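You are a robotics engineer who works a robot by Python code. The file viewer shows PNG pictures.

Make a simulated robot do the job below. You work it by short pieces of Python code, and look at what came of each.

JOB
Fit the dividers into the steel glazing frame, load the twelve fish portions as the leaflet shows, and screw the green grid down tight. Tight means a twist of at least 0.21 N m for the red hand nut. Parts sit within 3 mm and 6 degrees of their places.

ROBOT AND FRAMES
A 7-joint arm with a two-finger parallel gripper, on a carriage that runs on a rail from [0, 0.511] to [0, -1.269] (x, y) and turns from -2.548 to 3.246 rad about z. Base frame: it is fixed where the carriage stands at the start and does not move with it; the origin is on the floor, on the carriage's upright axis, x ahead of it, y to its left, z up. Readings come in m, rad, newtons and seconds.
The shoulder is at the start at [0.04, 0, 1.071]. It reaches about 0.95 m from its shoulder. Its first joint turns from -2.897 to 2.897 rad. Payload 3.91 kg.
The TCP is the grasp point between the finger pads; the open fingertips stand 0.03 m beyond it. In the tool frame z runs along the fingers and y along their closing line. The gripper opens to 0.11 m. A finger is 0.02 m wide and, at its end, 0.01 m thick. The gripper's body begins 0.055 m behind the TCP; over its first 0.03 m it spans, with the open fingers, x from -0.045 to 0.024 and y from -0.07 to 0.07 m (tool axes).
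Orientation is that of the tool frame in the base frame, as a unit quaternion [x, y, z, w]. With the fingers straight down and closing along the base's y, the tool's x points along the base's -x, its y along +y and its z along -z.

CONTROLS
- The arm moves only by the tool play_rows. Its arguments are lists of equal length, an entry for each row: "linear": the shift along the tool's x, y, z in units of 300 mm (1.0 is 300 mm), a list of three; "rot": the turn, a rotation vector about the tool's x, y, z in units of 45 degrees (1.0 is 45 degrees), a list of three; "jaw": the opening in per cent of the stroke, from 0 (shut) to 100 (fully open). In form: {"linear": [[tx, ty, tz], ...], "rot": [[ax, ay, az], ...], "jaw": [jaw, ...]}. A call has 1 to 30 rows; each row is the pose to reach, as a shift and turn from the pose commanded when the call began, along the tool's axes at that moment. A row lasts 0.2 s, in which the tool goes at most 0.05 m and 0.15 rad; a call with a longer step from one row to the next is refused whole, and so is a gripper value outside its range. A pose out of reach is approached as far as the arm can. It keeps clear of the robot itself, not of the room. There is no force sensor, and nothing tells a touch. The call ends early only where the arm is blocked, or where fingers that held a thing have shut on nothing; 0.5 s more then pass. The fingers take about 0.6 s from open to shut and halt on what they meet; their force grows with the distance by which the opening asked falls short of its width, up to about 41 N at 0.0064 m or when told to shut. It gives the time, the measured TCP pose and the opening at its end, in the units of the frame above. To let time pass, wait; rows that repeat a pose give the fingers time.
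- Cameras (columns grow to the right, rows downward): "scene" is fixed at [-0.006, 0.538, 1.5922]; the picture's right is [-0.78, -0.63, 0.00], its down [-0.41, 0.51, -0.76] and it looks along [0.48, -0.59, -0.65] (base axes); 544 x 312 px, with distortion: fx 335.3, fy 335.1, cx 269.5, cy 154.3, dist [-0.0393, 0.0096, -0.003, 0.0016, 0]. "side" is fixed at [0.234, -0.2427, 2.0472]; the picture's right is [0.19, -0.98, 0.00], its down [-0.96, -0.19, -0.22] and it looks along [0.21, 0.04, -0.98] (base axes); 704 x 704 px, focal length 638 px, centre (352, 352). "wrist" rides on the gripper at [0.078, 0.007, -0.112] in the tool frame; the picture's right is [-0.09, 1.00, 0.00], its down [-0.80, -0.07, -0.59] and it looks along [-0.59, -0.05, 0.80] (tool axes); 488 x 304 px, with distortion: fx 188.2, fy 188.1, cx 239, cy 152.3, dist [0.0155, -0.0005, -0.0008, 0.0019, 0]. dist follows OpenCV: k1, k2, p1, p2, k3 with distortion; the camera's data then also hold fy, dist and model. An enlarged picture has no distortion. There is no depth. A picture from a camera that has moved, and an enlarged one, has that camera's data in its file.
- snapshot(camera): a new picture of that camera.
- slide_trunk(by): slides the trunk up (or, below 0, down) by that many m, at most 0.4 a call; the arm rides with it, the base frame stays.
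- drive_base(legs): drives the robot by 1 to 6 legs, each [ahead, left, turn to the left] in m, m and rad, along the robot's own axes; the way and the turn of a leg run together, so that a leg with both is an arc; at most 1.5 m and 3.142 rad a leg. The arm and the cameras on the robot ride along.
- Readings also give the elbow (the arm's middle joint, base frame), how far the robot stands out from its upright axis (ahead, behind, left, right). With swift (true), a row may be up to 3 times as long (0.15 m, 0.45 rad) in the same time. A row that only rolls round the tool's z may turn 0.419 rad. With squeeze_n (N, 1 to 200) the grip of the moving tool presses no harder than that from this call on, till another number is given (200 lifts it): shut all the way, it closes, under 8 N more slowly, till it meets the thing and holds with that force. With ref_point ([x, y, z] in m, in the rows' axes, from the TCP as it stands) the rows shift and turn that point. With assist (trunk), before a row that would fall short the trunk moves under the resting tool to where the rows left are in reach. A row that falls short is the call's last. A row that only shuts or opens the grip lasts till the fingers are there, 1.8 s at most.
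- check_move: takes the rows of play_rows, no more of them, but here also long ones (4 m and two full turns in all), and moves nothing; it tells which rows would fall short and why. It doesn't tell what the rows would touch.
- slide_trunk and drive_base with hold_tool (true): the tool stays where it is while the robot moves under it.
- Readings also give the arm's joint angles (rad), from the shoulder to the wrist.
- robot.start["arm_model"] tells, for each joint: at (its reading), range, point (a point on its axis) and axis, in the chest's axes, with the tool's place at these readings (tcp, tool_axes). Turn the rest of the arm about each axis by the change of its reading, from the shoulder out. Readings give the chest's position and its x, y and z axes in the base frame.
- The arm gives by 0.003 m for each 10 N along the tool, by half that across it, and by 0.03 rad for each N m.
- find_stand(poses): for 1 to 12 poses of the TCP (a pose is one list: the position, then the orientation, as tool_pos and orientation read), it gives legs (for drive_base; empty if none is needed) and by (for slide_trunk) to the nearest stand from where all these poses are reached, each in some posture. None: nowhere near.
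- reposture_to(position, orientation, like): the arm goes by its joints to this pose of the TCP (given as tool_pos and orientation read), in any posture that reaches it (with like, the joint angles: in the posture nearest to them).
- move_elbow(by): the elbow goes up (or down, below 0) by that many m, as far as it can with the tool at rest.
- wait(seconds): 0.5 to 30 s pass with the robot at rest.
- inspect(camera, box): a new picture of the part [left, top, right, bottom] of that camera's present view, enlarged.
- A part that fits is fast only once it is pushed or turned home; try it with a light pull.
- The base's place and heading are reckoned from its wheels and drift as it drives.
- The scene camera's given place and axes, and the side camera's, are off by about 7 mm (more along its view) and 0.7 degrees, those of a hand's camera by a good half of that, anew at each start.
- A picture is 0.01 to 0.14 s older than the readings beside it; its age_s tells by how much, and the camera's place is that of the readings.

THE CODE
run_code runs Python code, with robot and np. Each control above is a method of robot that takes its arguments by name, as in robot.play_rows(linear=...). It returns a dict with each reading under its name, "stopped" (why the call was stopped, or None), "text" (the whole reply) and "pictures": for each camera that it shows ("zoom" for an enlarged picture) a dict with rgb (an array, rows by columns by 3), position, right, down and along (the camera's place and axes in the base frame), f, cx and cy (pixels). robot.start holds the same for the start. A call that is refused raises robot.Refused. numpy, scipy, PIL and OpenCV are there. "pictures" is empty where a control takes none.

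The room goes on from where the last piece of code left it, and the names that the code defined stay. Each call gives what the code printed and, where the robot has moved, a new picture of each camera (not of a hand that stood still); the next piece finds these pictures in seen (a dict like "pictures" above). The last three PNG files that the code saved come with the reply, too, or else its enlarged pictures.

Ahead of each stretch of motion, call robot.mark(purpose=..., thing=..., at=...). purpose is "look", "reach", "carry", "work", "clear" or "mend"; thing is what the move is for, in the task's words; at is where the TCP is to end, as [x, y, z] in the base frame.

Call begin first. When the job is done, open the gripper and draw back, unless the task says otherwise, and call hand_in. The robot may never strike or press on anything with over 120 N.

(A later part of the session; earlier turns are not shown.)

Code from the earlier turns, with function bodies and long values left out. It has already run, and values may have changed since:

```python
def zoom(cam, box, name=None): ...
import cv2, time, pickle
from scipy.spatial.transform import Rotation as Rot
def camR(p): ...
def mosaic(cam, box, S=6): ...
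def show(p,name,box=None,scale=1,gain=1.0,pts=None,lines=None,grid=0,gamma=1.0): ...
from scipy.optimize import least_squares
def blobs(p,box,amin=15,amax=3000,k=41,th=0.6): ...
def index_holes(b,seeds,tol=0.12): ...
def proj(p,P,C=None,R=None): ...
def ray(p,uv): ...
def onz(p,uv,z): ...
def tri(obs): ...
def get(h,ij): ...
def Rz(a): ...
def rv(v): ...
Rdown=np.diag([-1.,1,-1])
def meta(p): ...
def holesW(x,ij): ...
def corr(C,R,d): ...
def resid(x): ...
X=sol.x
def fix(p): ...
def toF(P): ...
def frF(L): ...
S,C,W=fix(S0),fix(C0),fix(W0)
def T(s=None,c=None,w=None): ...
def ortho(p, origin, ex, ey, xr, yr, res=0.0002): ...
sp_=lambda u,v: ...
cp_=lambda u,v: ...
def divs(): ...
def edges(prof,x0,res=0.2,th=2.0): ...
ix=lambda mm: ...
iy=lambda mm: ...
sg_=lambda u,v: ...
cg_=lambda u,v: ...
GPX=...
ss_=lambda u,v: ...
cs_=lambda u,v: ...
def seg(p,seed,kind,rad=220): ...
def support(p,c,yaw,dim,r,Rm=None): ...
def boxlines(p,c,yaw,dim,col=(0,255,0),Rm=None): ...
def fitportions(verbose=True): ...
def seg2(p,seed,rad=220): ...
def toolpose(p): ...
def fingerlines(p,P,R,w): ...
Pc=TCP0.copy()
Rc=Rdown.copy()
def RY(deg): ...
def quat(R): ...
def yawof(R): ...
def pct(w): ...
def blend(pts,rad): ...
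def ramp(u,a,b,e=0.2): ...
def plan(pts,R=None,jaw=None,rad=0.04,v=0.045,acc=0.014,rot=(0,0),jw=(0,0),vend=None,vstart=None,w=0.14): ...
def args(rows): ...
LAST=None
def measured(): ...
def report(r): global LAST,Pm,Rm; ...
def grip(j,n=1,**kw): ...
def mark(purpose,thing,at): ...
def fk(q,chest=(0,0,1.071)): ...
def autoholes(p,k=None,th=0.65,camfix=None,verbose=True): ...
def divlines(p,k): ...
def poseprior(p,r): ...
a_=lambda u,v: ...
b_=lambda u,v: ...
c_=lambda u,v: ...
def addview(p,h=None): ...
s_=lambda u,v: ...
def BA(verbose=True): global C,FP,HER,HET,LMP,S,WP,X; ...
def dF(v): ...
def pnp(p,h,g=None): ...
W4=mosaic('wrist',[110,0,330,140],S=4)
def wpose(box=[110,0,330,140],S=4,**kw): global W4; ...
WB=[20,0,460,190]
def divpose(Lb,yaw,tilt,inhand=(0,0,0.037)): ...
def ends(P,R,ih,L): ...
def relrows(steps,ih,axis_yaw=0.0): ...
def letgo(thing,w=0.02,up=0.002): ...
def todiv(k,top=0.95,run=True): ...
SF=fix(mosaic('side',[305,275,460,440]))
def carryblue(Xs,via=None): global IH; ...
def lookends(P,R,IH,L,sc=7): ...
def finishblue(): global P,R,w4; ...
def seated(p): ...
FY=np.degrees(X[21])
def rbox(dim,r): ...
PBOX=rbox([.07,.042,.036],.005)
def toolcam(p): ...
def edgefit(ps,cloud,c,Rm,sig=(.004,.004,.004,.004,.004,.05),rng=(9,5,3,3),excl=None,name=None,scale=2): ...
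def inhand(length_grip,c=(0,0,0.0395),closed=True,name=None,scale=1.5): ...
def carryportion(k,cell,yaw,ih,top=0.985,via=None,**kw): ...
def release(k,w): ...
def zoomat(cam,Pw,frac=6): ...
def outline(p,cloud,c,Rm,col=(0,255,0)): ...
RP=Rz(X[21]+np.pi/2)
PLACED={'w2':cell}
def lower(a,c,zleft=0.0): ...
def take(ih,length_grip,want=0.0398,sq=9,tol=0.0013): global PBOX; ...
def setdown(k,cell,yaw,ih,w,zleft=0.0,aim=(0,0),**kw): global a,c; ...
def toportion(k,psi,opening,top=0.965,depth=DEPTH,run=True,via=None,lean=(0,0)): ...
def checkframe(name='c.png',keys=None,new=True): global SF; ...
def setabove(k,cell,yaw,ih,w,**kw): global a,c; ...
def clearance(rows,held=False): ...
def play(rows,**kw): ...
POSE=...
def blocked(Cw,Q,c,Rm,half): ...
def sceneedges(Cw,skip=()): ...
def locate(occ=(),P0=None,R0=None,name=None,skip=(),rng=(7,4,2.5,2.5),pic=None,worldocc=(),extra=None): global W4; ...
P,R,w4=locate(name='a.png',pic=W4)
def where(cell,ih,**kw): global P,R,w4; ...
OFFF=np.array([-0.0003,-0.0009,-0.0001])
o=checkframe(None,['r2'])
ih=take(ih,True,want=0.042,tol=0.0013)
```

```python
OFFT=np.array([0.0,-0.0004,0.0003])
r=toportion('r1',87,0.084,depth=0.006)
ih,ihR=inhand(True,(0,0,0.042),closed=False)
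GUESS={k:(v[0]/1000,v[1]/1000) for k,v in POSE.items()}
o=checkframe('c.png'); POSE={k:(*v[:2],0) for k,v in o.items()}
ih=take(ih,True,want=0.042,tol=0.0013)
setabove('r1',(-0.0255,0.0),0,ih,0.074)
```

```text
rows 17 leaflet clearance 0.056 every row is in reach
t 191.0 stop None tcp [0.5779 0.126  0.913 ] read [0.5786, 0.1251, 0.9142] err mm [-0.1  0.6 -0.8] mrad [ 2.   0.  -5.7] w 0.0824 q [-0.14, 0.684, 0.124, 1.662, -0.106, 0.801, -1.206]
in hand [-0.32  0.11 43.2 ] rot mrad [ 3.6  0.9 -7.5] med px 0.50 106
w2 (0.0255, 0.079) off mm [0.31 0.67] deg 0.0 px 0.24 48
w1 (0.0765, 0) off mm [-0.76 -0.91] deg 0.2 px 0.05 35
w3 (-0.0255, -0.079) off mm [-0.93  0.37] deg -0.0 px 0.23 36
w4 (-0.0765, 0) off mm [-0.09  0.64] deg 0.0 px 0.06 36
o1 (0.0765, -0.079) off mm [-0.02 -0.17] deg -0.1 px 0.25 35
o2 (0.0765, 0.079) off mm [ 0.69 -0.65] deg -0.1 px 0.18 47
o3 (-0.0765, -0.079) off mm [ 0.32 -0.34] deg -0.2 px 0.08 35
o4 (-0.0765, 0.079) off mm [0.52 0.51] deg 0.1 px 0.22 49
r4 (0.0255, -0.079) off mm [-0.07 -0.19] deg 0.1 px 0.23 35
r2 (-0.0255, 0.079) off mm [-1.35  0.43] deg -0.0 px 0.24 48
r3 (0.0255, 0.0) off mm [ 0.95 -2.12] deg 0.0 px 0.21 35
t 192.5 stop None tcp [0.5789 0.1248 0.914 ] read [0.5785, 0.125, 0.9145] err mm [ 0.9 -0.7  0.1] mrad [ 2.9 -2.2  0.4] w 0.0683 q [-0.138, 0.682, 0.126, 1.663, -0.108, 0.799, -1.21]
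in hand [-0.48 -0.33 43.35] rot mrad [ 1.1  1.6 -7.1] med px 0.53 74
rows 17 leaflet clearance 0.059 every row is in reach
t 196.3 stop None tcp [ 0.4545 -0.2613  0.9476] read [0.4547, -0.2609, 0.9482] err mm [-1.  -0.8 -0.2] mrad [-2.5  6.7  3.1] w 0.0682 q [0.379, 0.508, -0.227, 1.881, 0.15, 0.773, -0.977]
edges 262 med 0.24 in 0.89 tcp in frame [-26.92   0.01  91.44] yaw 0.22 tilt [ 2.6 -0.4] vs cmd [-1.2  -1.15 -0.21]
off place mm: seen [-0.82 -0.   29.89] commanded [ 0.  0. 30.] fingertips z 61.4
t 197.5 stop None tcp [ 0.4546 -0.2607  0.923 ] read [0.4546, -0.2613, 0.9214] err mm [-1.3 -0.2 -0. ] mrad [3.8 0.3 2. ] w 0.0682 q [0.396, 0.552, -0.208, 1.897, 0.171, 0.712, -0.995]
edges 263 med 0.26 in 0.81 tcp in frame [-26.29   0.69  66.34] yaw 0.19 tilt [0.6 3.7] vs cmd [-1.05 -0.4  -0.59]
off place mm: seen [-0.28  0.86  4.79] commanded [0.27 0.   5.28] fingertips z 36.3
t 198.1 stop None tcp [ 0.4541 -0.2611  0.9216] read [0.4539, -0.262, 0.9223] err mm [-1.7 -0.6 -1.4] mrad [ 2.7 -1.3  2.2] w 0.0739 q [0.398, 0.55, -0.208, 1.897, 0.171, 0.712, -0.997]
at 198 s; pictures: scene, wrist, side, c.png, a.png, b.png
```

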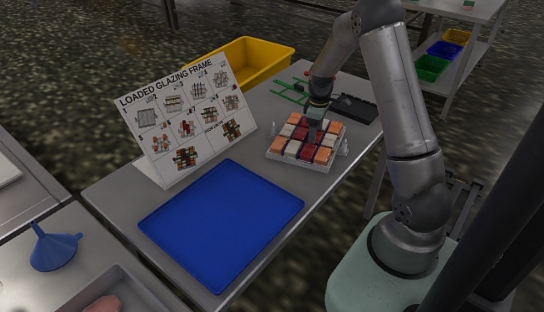

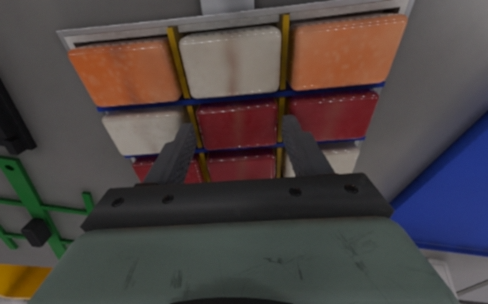

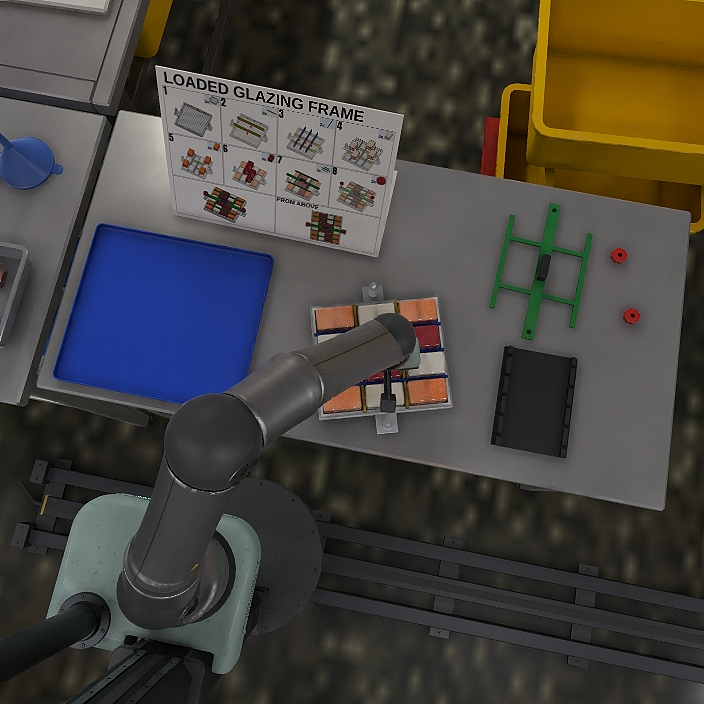

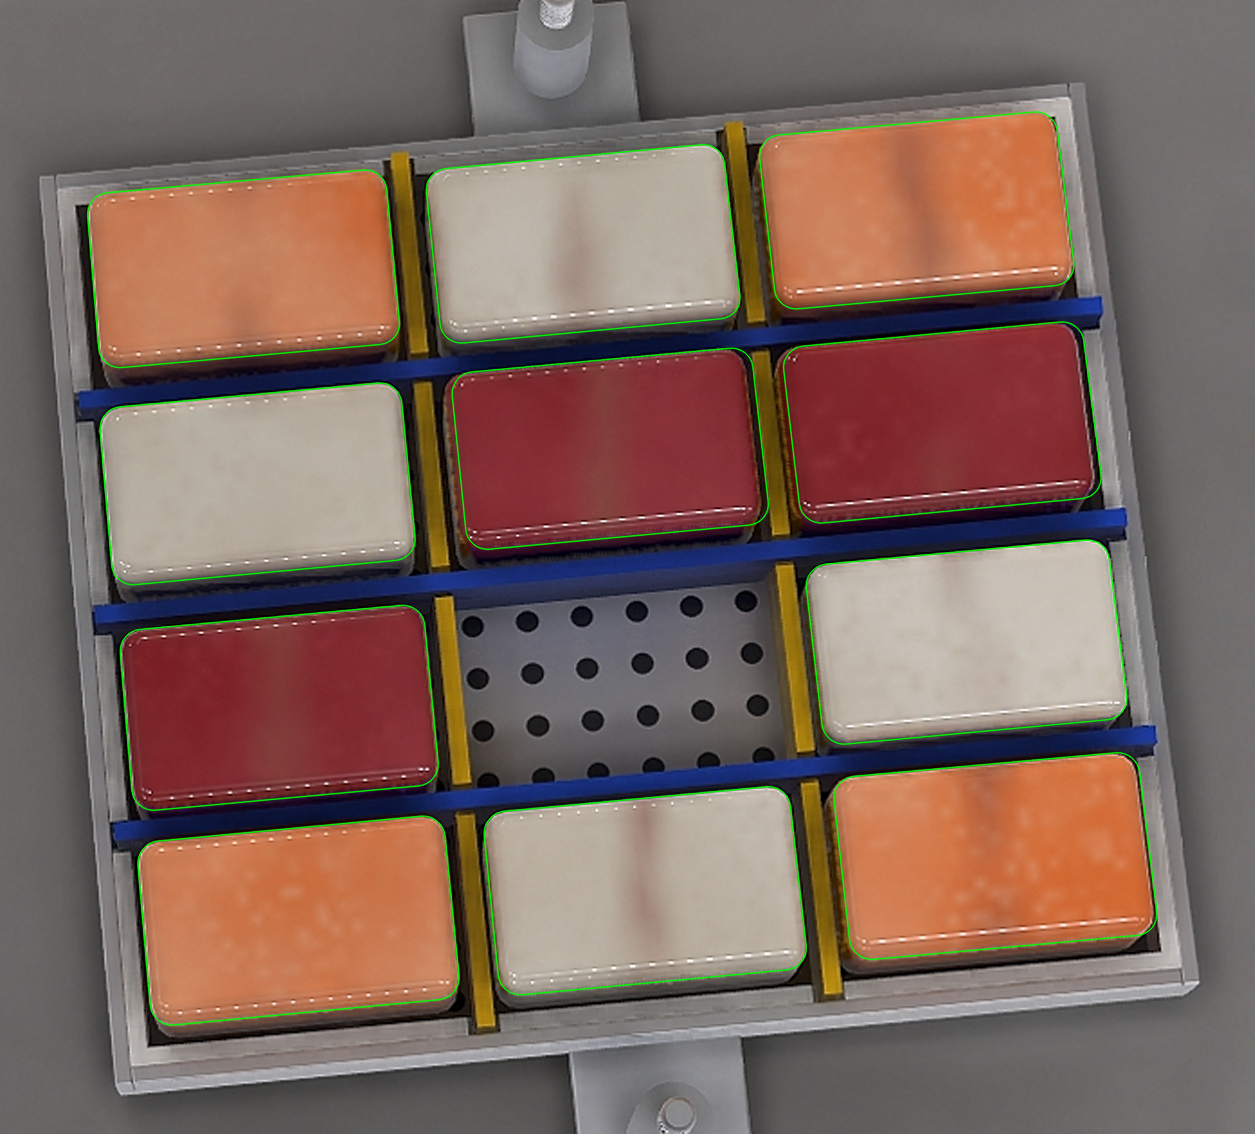

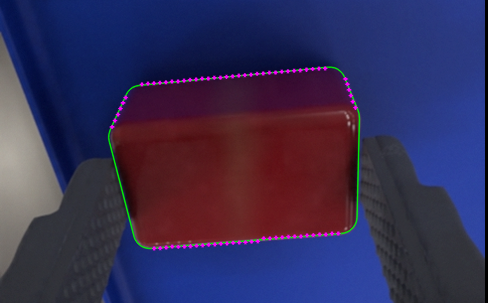

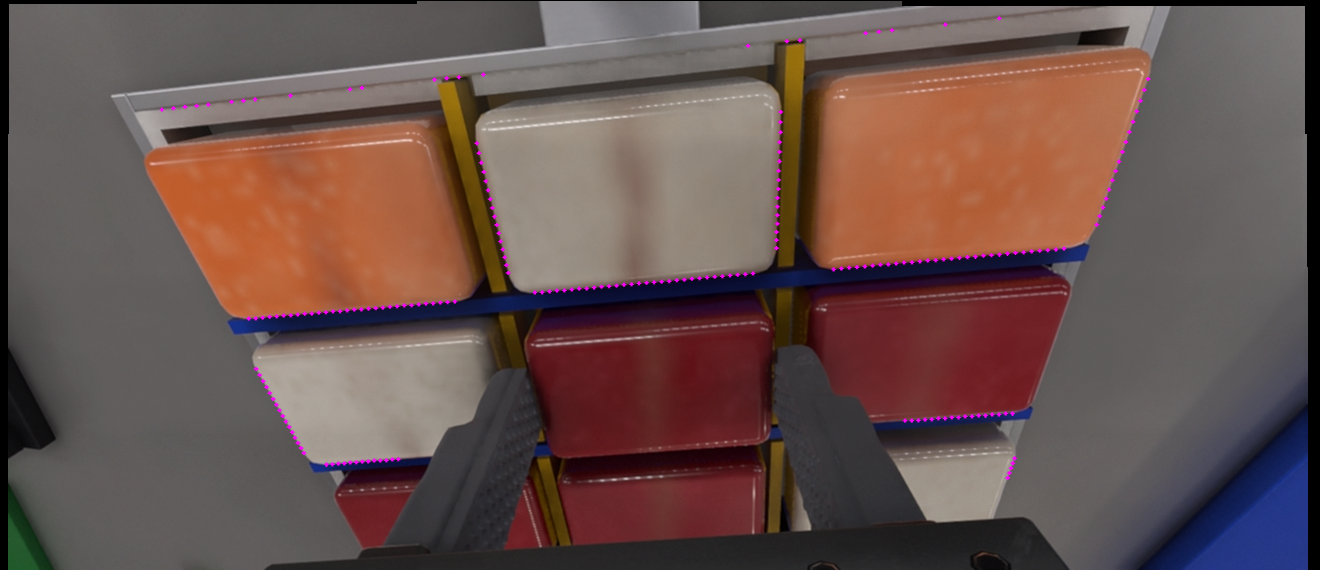

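```python
for k,a_ in GPX.items(): print(k,*T(*a_))
def circ(p,c,r0,rr=0.0015,nang=72,sign=0,Rm=np.eye(3),use=None):
    """fit a circle in the plane through c to the picture's edges"""
    im=cv2.GaussianBlur(np.sqrt(p['rgb'].astype(np.float32)+5),(0,0),0.7); c=np.array(c,float); r=r0
    an=np.linspace(0,2*np.pi,nang,endpoint=False); 
    if use is not None: an=an[use(an)]
    e=np.c_[np.cos(an),np.sin(an),0*an]
    for k in (rr,rr/2,rr/3):
        s=np.linspace(-k,k,41); f=lambda o:(lambda q:cv2.remap(im,q[...,0],q[...,1],cv2.INTER_LINEAR))((proj(p,c+((r+s+o)[None,:,None]*e[:,None])@Rm.T)-0.5).astype(np.float32))
        g=np.linalg.norm(f(0.0002)-f(-0.0002),axis=2); pts=(r+s[g.argmax(1)])[:,None]*e
        s_=least_squares(lambda x:np.linalg.norm(pts[:,:2]-x[:2],axis=1)-x[2],[0,0,r],loss='cauchy',f_scale=0.00012,x_scale=.001)
        c=c+Rm@np.r_[s_.x[:2],0]; r=s_.x[2]
    return c,r,np.median(np.abs(s_.fun))*1000
ZT=0.8507
GH=[]
for k in ('holefar','holenear'):
    c_,r_,e=circ(S,onz(S,GPX[k][0],ZT+0.005),0.005); GH.append(c_); print(k,c_,r_*2000,e)
print('grid centre',(GH[0]+GH[1])/2,'span',np.linalg.norm(GH[0]-GH[1]),'yaw',np.degrees(np.arctan2(*(GH[0]-GH[1])[[1,0]])))
ims=[]
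for s in (1,-1):
    ims.append(ortho(S,frF([s*0.13,0,0.054]),-Rz(X[21])[:,1],-Rz(X[21])[:,0],(-0.015,0.015),(-0.015,0.015),0.00005))
for k in ('nutfar','nutnear'):
    ims.append(ortho(S,T(*GPX[k])[0],np.array([0,-1.,0]),np.array([-1.,0,0]),(-0.021,0.021),(-0.021,0.021),0.00007)[:600,:600])
show(np.vstack([np.hstack([i[:600,:600] for i in ims[:2]]),np.hstack(ims[2:])]),'a.png',gain=1.5,grid=100)
z=zoomat('scene',T(*GPX['nutfar'])[0]+[-.06,-.02,0]); show(z,'b.png',[130,90,420,230],5,gain=2,grid=20)
```

```text
holefar [ 0.8451 -0.5425  0.8558] [0.177 0.177]
holenear [ 0.5858 -0.5265  0.8555] [0.0557 0.0557]
nutfar [ 0.7714 -0.678   0.8668] [0.082 0.082]
nutnear [ 0.6529 -0.7152  0.8666] [0.0396 0.0396]
handle [ 0.7148 -0.5346  0.8794] [0.4505 0.4505]
cornertop [ 0.5721 -0.5136  0.8556] [0.0311 0.0311]
cornerbot [ 0.5725 -0.5149  0.8503] [0.0283 0.0283]
holefar [ 0.8451 -0.5427  0.8557] 9.625225562205028 0.07182618785289696
holenear [ 0.5856 -0.5264  0.8557] 9.696198557375286 0.06002250922708527
grid centre [ 0.7154 -0.5345  0.8557] span 0.259988465773638 yaw -3.587122961360491
at 198 s; pictures: a.png, b.png
```

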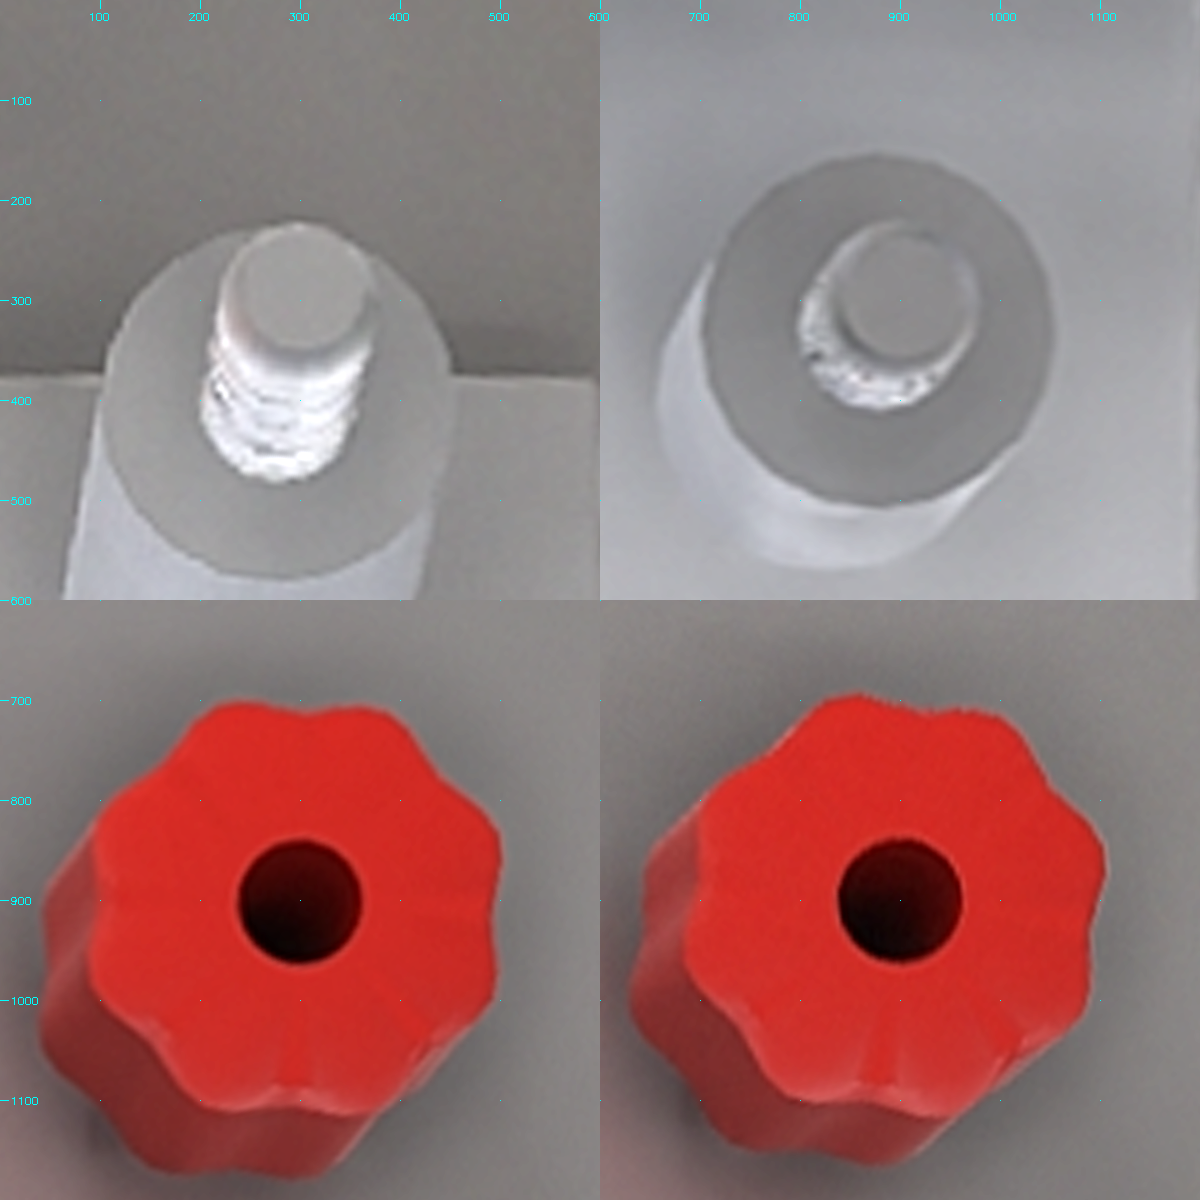

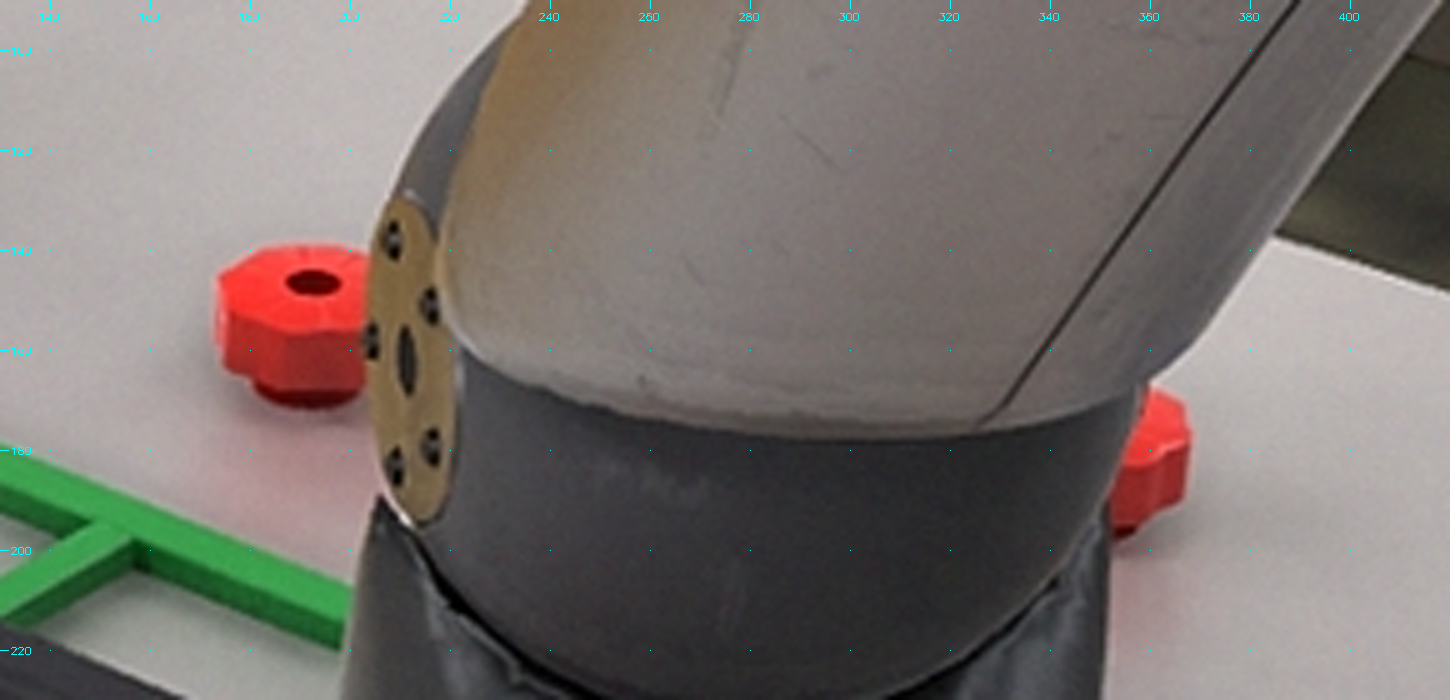

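```python
GC=(GH[0]+GH[1])/2; GY=-3.587
Gg=GC+[0,0,0.003+0.030]
mark('reach','green grid',Gg)
rows=plan([[Pc[0],Pc[1],0.975],[0.56,-0.262,0.975]],RY(GY),pct(0.036),rad=[(0.04,0.07)],rot=(0.02,0),jw=(0.02,0))
r=play(rows)
P1,R1,_=locate()
r=robot.drive_base(legs=[[0,-0.275,0]]); print(r['text'])
d=np.array(r['robot x, y, heading'])-np.array(robot.start['robot x, y, heading']); print(d)
Pc=Pc+[0,d[1],0]; report(r)
Wd=mosaic('wrist',WB,S=3); wd=fix(Wd)
show(Wd,'a.png',gain=1.3,pts=[proj(wd,g) for g in GH]+[proj(wd,frF([sx*.1078,-.1244,.017])) for sx in(-1,1)],grid=50)
```

```text
t 200.0 stop None tcp [ 0.5592 -0.2648  0.9759] read [0.5589, -0.2626, 0.9738] err mm [-0.8 -2.8  0.9] mrad [-1.6  0.7  0.2] w 0.0532 q [0.26, 0.679, -0.314, 1.503, 0.232, 0.997, -0.571]
edges 256 med 0.25 in 0.92 tcp in frame [ 72.78 -32.63 118.94] yaw -20.04 tilt [-2.9  1.8] vs cmd [-0.77 -2.61  0.09]
time: 202.9
tool_pos: [0.5581, -0.5319, 0.975]
orientation: [0.033, 0.999, -0.002, -0.001]
gripper_width: 0.0352
joint angles: [0.258, 0.679, -0.314, 1.504, 0.23, 0.995, -0.571]
elbow: [0.2939, -0.3471, 1.344]
trunk travel left (down, up): [-0.516, 0.074]
robot x, y, heading: [0.0011, -0.2661, -0.006]
stands out: [0.617, 0.209, 0.989, 1.212]
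chest position: [-0.0012, -0.2669, 1.0704]
chest axes: [[1.0, -0.0033, -0.0002], [0.0033, 1.0, 0.0], [0.0002, 0.0, 1.0]]
[-0.0005 -0.2652 -0.005 ]
t 202.9 stop None tcp [ 0.5566 -0.5329  0.9753] read [0.5581, -0.5319, 0.975] err mm [-3.4 -5.7  0.3] mrad [-3.   0.9 -1.5] w 0.0352 q [0.258, 0.679, -0.314, 1.504, 0.23, 0.995, -0.571]
at 203 s; pictures: scene, wrist, side, a.png
```

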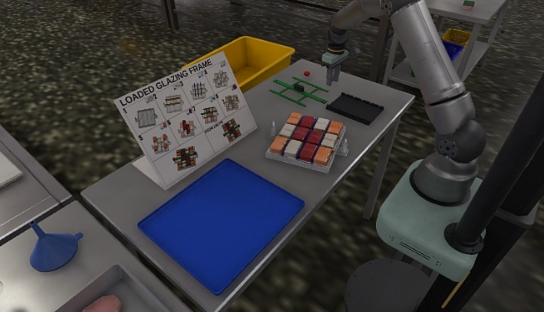

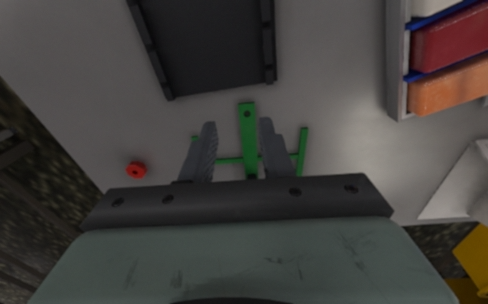

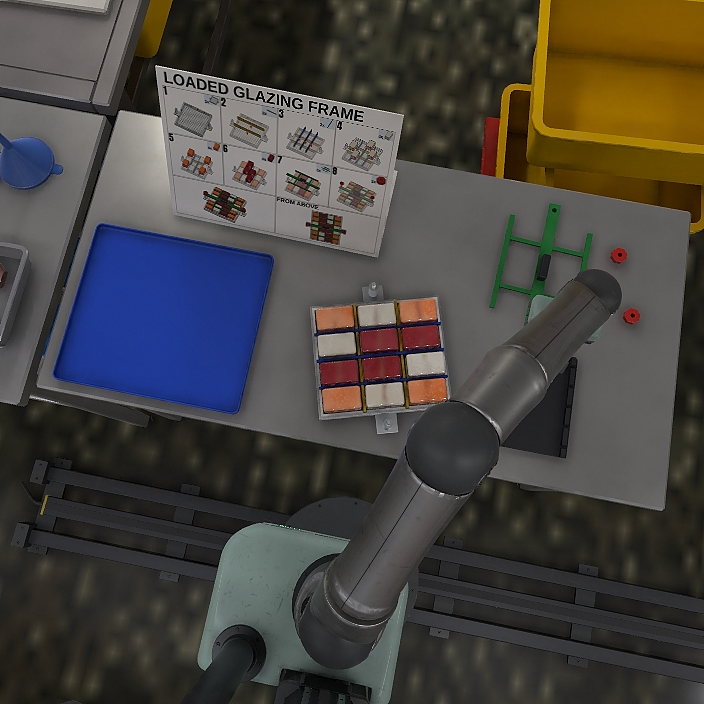

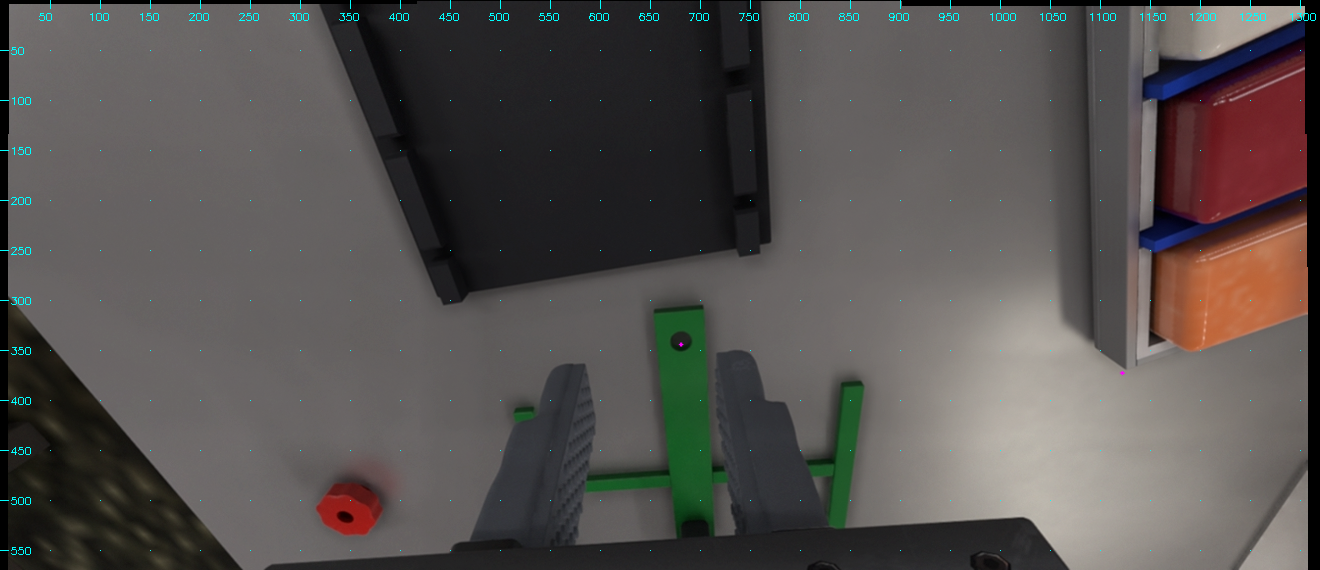

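```python
def pointpose(p,pts,P0,R0,sig=(.01,.01,.0008,.002,.002,.02)):
    t=toolcam(p); Q=np.array([a for a,b in pts]); U=np.array([b for a,b in pts],float)
    s=least_squares(lambda d:np.r_[(proj(t,(Q-P0-d[:3])@(rv(d[3:])@R0))-U).ravel()/0.6,d/np.array(sig)],np.zeros(6),x_scale=.001)
    print('res px',(s.fun[:-6]*0.6).round(1),'d',(s.x*1000).round(2)); return P0+s.x[:3],rv(s.x[3:])@R0
NUT={k:circ(S,onz(S,GPX[k][0],ZT+0.016),0.0043)[0] for k in('nutfar','nutnear')}; print(NUT)
Pp,Rp=poseprior(Wd,dict(LAST)); Pp=(Pm+np.array(LAST['tool_pos']))/2
P2,R2=pointpose(Wd,[(GH[1],(681,341.3)),(frF([.1078,-.1244,.017]),(1128,370)),(NUT['nutnear'],(345.3,517))],Pp,Rp)
print(P2,yawof(R2),'before',P1,yawof(R1))
GUESS['r3']=(0.001,0); GUESS['r4']=(0,0.0011); GUESS['r1']=(-0.0003,0.0008)
def checkframe(name='c.png',keys=None,new=True):
    global SF
    if new: SF=fix(mosaic('side',[305,285,460,425],S=4.5))
    out={}; L=[]; f=SF['rgb'].astype(float); red=dict(SF,rgb=np.repeat(np.clip(f[...,0]-f[...,1],0,255)[...,None]**2/100,3,2))
    for k,cl in PLACED.items():
        if keys and k not in keys: continue
        g=GUESS.get(k,(0,0)); c0=frF([cl[0]+g[0],cl[1]+g[1],0.018])
        c_,R_,e,n=edgefit([red if k[0]=='r' else SF],PBOX,c0,RP,sig=(.003,.003,.00005,.0002,.0002,.03),rng=(6,3,2),excl=lambda pi,Q:Q[2]<X[20]+0.029)
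        d=(toF(c_)-[*cl,0.018])*1000; out[k]=d; L+=outline(SF,PBOX[PBOX[:,2]>0],c_,R_)
        print(k,cl,'off mm',d[:2].round(2),'deg %.1f'%np.degrees(Rot.from_matrix(R_@RP.T).as_rotvec()[2]),'px %.2f'%e,n)
    show(SF,name,scale=1.8,gain=1.2,lines=L); return out
o=checkframe()
```

```text
{'nutfar': array([ 0.7713, -0.6781,  0.8667]), 'nutnear': array([ 0.6529, -0.7152,  0.8667])}
res px [ 0.5  0.  -0.4 -0.2 -0.1  0.1] d [ 1.3  -0.62 -0.95 -2.02  0.24 -1.93]
[ 0.5586 -0.533   0.9742] -3.7702742592223584 before [ 0.5592 -0.2646  0.9751] -3.5096296920630254
w2 (0.0255, 0.079) off mm [0.31 0.67] deg 0.1 px 0.24 48
w1 (0.0765, 0) off mm [-0.76 -0.91] deg 0.1 px 0.02 35
w3 (-0.0255, -0.079) off mm [-0.9   0.36] deg 0.0 px 0.21 24
w4 (-0.0765, 0) off mm [-0.12  0.63] deg -0.0 px 0.02 36
o1 (0.0765, -0.079) off mm [-0.03 -0.15] deg -0.1 px 0.29 35
o2 (0.0765, 0.079) off mm [ 0.69 -0.68] deg -0.0 px 0.21 47
o3 (-0.0765, -0.079) off mm [ 0.32 -0.34] deg -0.2 px 0.14 34
o4 (-0.0765, 0.079) off mm [0.53 0.51] deg 0.0 px 0.22 49
r4 (0.0255, -0.079) off mm [-0.27  1.86] deg 0.1 px 0.04 35
r2 (-0.0255, 0.079) off mm [-1.69  0.34] deg -0.0 px 0.49 48
r3 (0.0255, 0.0) off mm [ 0.59 -0.13] deg 0.1 px 0.21 35
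r1 (-0.0255, 0.0) off mm [-0.61  1.16] deg 0.2 px 0.20 36
at 203 s; pictures: c.png
```

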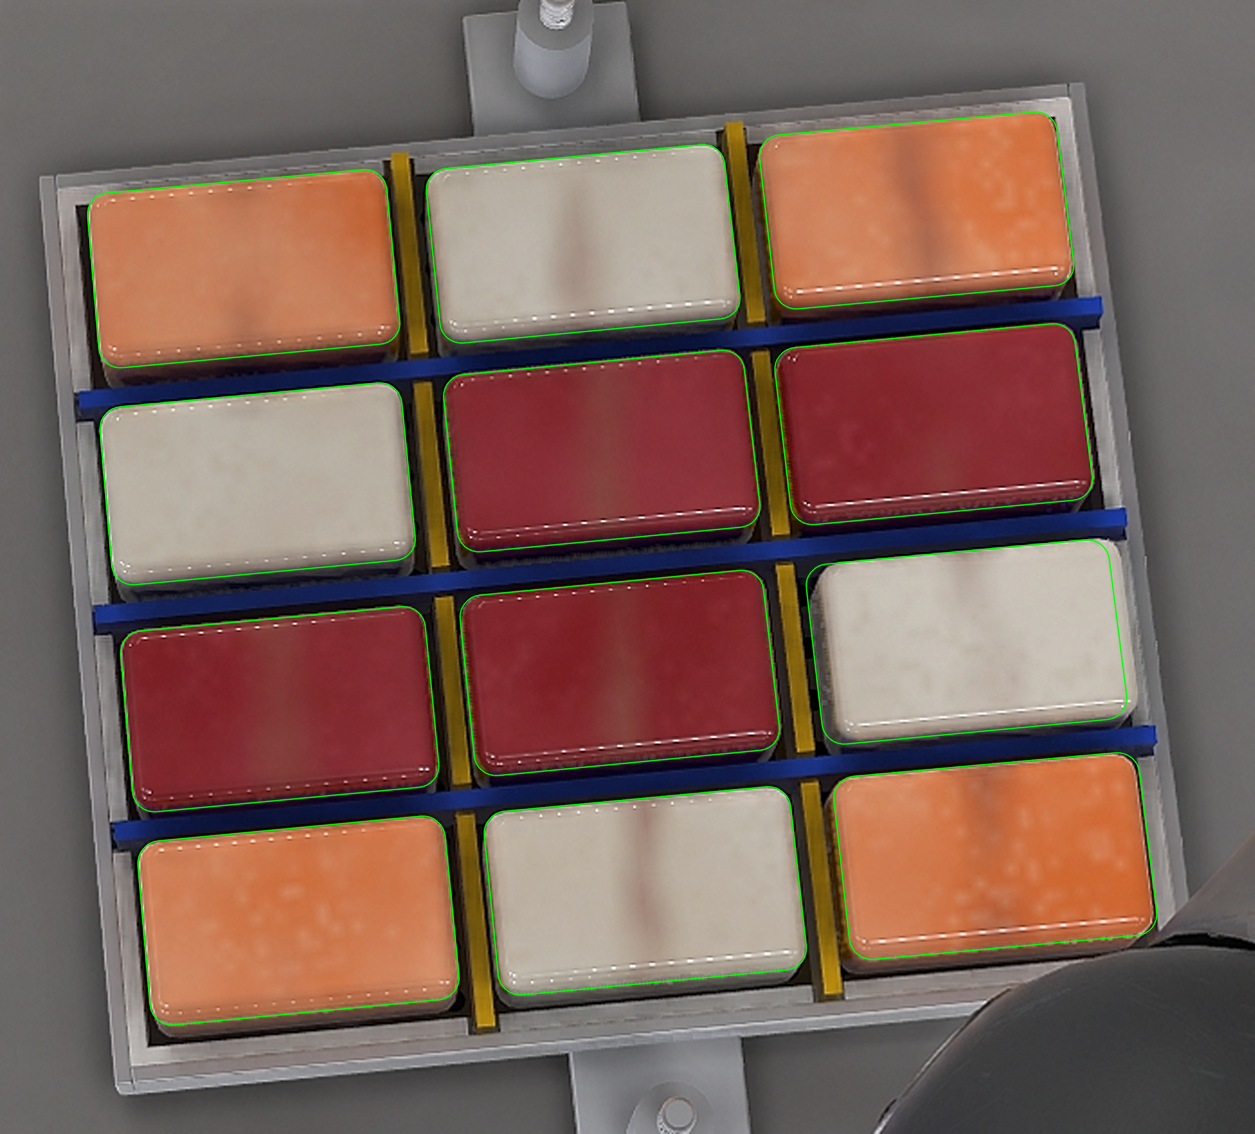

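```python
GUESS['w3']=(-0.0009,-0.0024); o2=checkframe(None,['w3'],new=False)
cc=frF([-0.0255,-0.079,0.018]); z=zoomat('side',cc); z2=zoomat('scene',cc)
c_,R_,e,n=edgefit([z],PBOX,frF([-0.0264,-0.0814,0.018]),RP,sig=(.003,.003,.00005,.0002,.0002,.03),rng=(4,3,2),excl=lambda pi,Q:Q[2]<X[20]+0.029); print((toF(c_)-toF(cc))*1000,e,n)
v=proj(z,cc); show(z,'a.png',[v[0]-170,v[1]-270,v[0]+190,v[1]+110],3,gain=1.2,lines=outline(z,PBOX[PBOX[:,2]>0],c_,R_))
v=proj(z2,cc); show(z2,'b.png',[v[0]-150,v[1]-90,v[0]+150,v[1]+60],4,gain=1.5,lines=outline(z2,PBOX[PBOX[:,2]>0],c_,R_))
```

```text
w3 (-0.0255, -0.079) off mm [-0.87 -2.32] deg -0.0 px 0.22 36
[-0.851  -2.2975 -0.    ] 0.00794939446243254 49
at 203 s; pictures: a.png, b.png
```

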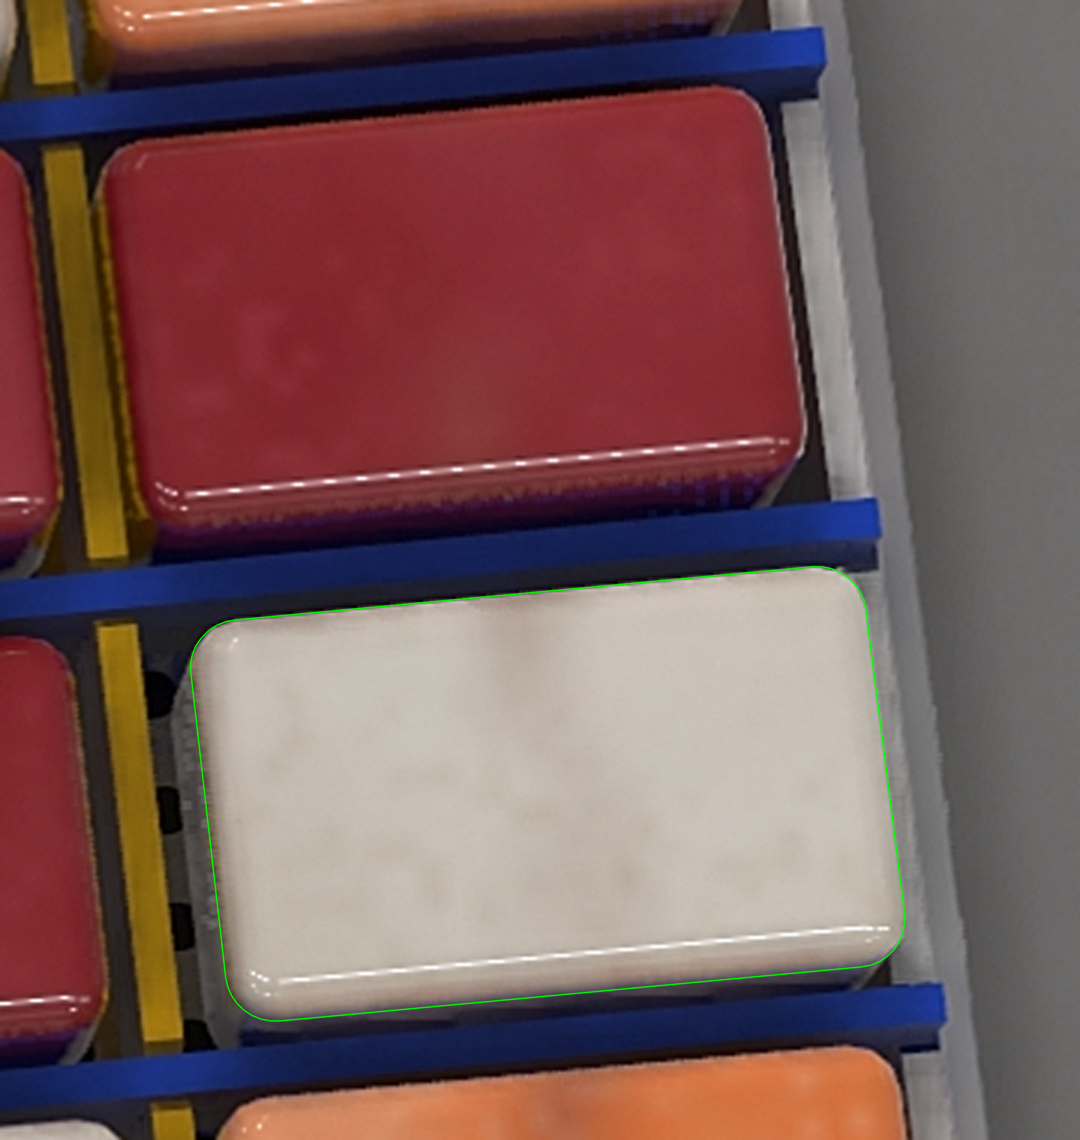

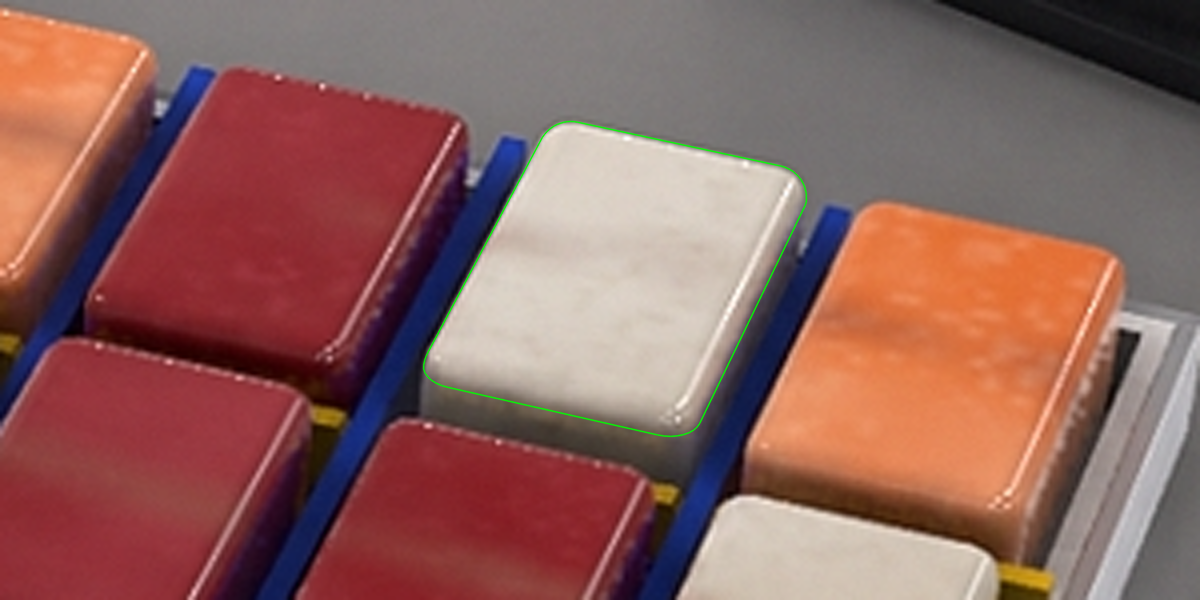

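```python
o['w3']=o2['w3']; o['r2']=np.array([-1.35,0.43]); o['r3']=np.array([0.93,-0.13]); o['r4']=np.array([-0.05,1.6]); o['r1']=np.array([-0.3,1.16])
POSE={k:(*v[:2],0) for k,v in o.items()}
Pold=np.array([0.56,-0.262,0.975]); Pf,Rf_=fk(LAST['joint angles']); err=Pf-Pold; print(err*1000,yawof(Rf_))
BH=-0.0037; BO=P2-Rz(BH)@Pf; BO[2]=0; print('base',BO)
BO[0]*=0.5
Pc=Rz(BH)@Pold+BO; Rc=Rz(BH)@RY(GY); print(Pc)
def poseprior(p,r):
    P3,R3=fk(r['joint angles'],(0,0,1.071+(0.074-r['trunk travel left (down, up)'][1])))
    return Rz(BH)@P3+BO,Rz(BH)@R3
rows=plan([[Gg[0],Gg[1],0.965],Gg],RY(GY),pct(0.034),rad=[(0.1,0.04)],vend=(0.02,0.01))
r=play(rows,squeeze_n=200)
Wg=mosaic('wrist',[60,0,420,190],S=3); tg_=toolcam(Wg)
GB=[((0,0,0.0025),(.284,.024,.005))]+[((0,s*.079,0.0025),(.196,.010,.005)) for s in(-1,1)]+[((s*.05,0,0.0025),(.008,.158,.005)) for s in(-1,1)]+[((0,0,0.017),(.05,.014,.024))]
def gridlines(p,c,Rm): return sum([boxlines(p,c+Rm@np.array(a),0,b,Rm=Rm) for a,b in GB],[])
P,R=poseprior(Wg,LAST); print(P-Gg)
show(Wg,'a.png',scale=1.4,gain=1.5,grid=50,lines=gridlines(tg_,R.T@(GC-[0,0,.005]-P),R.T@Rz(np.radians(GY))))
o_=ortho(S,GC,-Rz(np.radians(GY))[:,1],-Rz(np.radians(GY))[:,0],(-0.1,0.1),(-0.15,0.15),0.0002).astype(float); g=o_[...,1]-o_[...,0]
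print('across',edges(g[280:340].mean(0),-100,th=3)); print('along mid',edges(g[:,535:550].mean(1),-150,th=3)); print('along 45',edges(g[:,700:760].mean(1),-150,th=3)); print('along 79',edges(g[:,885:905].mean(1),-150,th=3))
```

```text
[-0.7366 -1.6466 -0.8657] -3.5206494217246966
base [ 0.0004 -0.2673  0.    ]
[ 0.5592 -0.5314  0.975 ]
rows 10 leaflet clearance 0.252 every row is in reach
t 205.1 stop None tcp [ 0.7128 -0.5358  0.8875] read [0.7136, -0.5362, 0.8884] err mm [-2.6 -1.2 -1.2] mrad [-2.8  1.1 -4.8] w 0.0352 q [0.295, 1.236, -0.26, 0.648, 0.253, 1.279, -0.394]
[-0.0017 -0.0015 -0.0014]
across [(-84.2, 8), (-74.22, -12), (-12.05, 5), (-11.01, 7), (10.86, -13), (72.66, 4), (73.96, 6), (83.7, -13)]
along mid [(-143.85, 13), (-34.4, -10), (143.76, -7)]
along 45 [(-54.72, 12), (-47.69, -5), (-44.75, -4), (47.29, 13), (54.31, -4), (56.88, -4)]
along 79 [(-99.71, 12), (99.32, -4), (100.01, -4), (101.67, -4)]
at 205 s; pictures: scene, wrist, side, a.png
```

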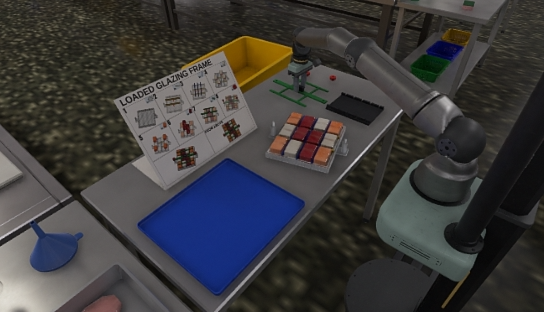

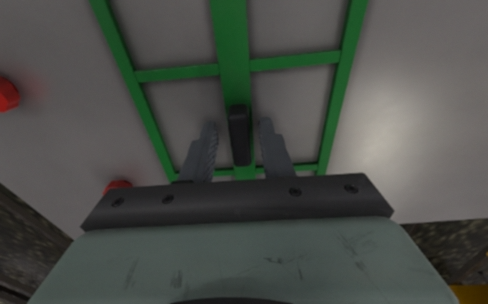

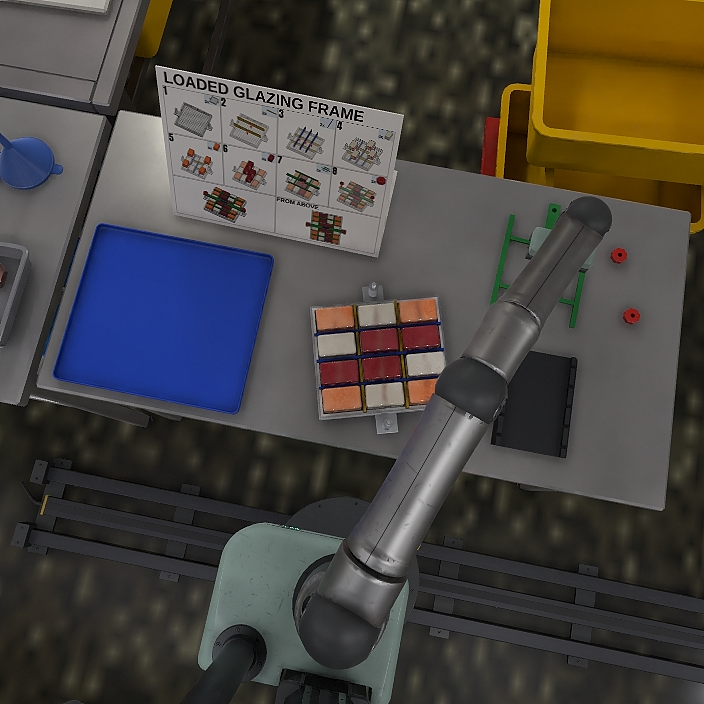

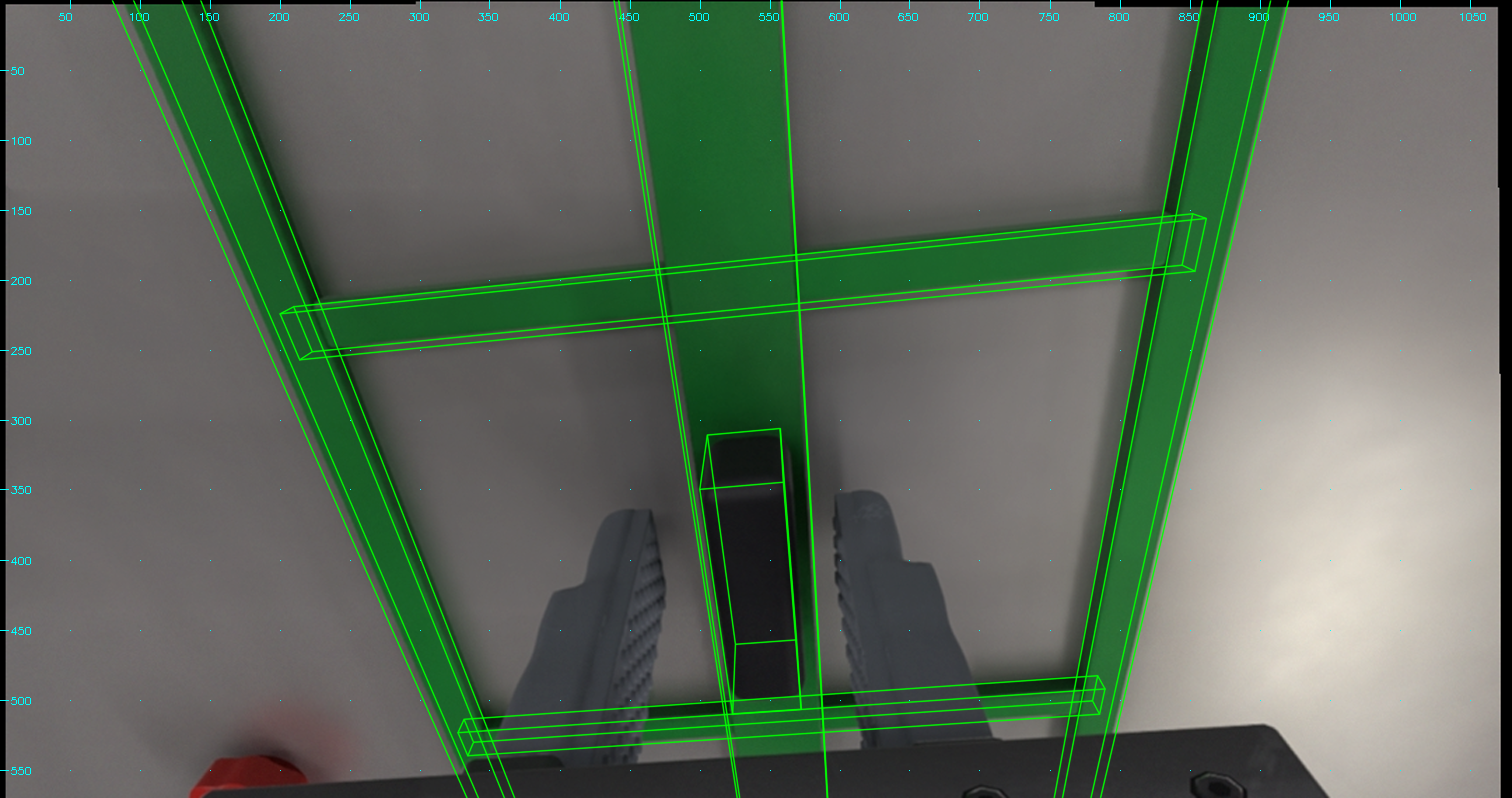

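```python
GB=[((0,0,0.0025),(.288,.022,.005))]+[((0,s*.079,0.0025),(.2,.010,.005)) for s in(-1,1)]+[((s*.051,0,0.0025),(.008,.158,.005)) for s in(-1,1)]+[((0,0,0.017),(.05,.014,.024))]
def gridfit(p,c0,R0,name=None):
    p=toolcam(p); f=p['rgb'].astype(np.float32); im=cv2.GaussianBlur((f[...,1]-0.5*(f[...,0]+f[...,2]))/(f.sum(2)+15),(0,0),0.7)
    im2=cv2.GaussianBlur(np.sqrt(f+5),(0,0),0.7)
    E=[]
    for yc,hw,hl in((0,.011,.14),(.079,.005,.098),(-.079,.005,.098)):
        for s in(-1,1): E+=[([u,yc+s*hw,0],[1,0,0],[0,s,0]) for u in np.arange(-hl,hl,.002) if abs(abs(u)-.051)>.009]
    for xc in(-.051,.051):
        for s in(-1,1): E+=[([xc+s*.004,u,0],[0,1,0],[s,0,0]) for u in np.arange(-.068,.068,.002) if abs(u)>.017]
    Q,Tn,N=[np.array([e[i] for e in E],float) for i in range(3)]
    Cl=(HET-c0)@R0; Q[:,2]=np.where(((Cl-Q)*N).sum(1)>0,0,0.005)
    tf=lambda d,L:L@(rv(d[3:])@R0).T+c0+d[:3]; d=np.zeros(6); w=LAST['gripper_width']
    ok=np.ones(len(Q),bool)
    for c_,h in [([-0.0105,0,-0.09],[.037,.075,.038])]+[([0,s*(w/2+0.008),-0.012],[.013,.012,.045]) for s in(-1,1)]: ok&=~blocked(HET,tf(d,Q),np.array(c_),np.eye(3),h)
    uv=proj(p,tf(d,Q)); ok&=(uv[:,0]>20)&(uv[:,0]<im.shape[1]-25)&(uv[:,1]>15)&(uv[:,1]<im.shape[0]-15)&(((tf(d,Q)-HET)@HER)[:,2]>0.02); Q,Tn,N=Q[ok],Tn[ok],N[ok]
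    for k in (12,5,2,2):
        uv=proj(p,tf(d,Q)); t=proj(p,tf(d,Q+Tn*1e-4))-uv; t/=np.linalg.norm(t,axis=1)[:,None]; n=np.c_[t[:,1],-t[:,0]]; n*=np.sign(((proj(p,tf(d,Q+N*1e-4))-uv)*n).sum(1))[:,None]
        s=np.arange(-k-1,k+1.01,0.25); pr=0
        for o in range(-2,3):
            q=(uv[:,None]+s[None,:,None]*n[:,None]+o*t[:,None]-0.5).astype(np.float32); pr=pr+cv2.remap(im if k>2 else im2,q[...,0],q[...,1],cv2.INTER_LINEAR)/5
        g=pr[:,:-8]-pr[:,8:]
        if k<=2: g=np.linalg.norm(g,axis=2)
        m=uv+s[g.argmax(1)+4][:,None]*n
        s_=least_squares(lambda d:np.r_[((proj(p,tf(d,Q))-m)*n).sum(1)/2,d/np.array([.004]*3+[.01]*3)],d,x_scale=.001,loss='cauchy',f_scale=0.2*k); d=s_.x
    if name: show(p,name,pts=m,gain=1.4)
    c,Rm=c0+d[:3],rv(d[3:])@R0
    print('grid in hand',(c*1000).round(2),'mrad',(Rot.from_matrix(Rm@Rdown.T).as_rotvec()*1000).round(1),'px %.2f'%(np.median(np.abs(s_.fun[:-6]))*2),len(Q)); return c,Rm
gi,gR=gridfit(Wg,np.array([-0.001,0.0018,0.037]),Rdown.copy())
r=play([(Pc+[0.0005,0.001,0.0005],Rc,pct(0.022)),(Pc+[0.0005,0.001,0.0005],Rc,0)],squeeze_n=30)
assert 0.01<r['gripper_width']<0.016
Wg=mosaic('wrist',[60,0,420,190],S=3); gi,gR=gridfit(Wg,np.array([gi[0],0,gi[2]]),Rdown.copy(),'a.png')
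```

```text
grid in hand [-1.65  2.11 38.43] mrad [-2.8 -0.3 -3. ] px 0.56 433
t 206.4 stop None tcp [ 0.7152 -0.5349  0.8897] read [0.7141, -0.5355, 0.8888] err mm [-0.7 -1.3  0.5] mrad [-2.7 -0.1 -1.2] w 0.0157 q [0.295, 1.237, -0.258, 0.641, 0.253, 1.281, -0.393]
grid in hand [-1.03  0.04 38.88] mrad [-1.8 -0.4 -2.2] px 0.56 393
at 206 s; pictures: scene, wrist, side, a.png
```

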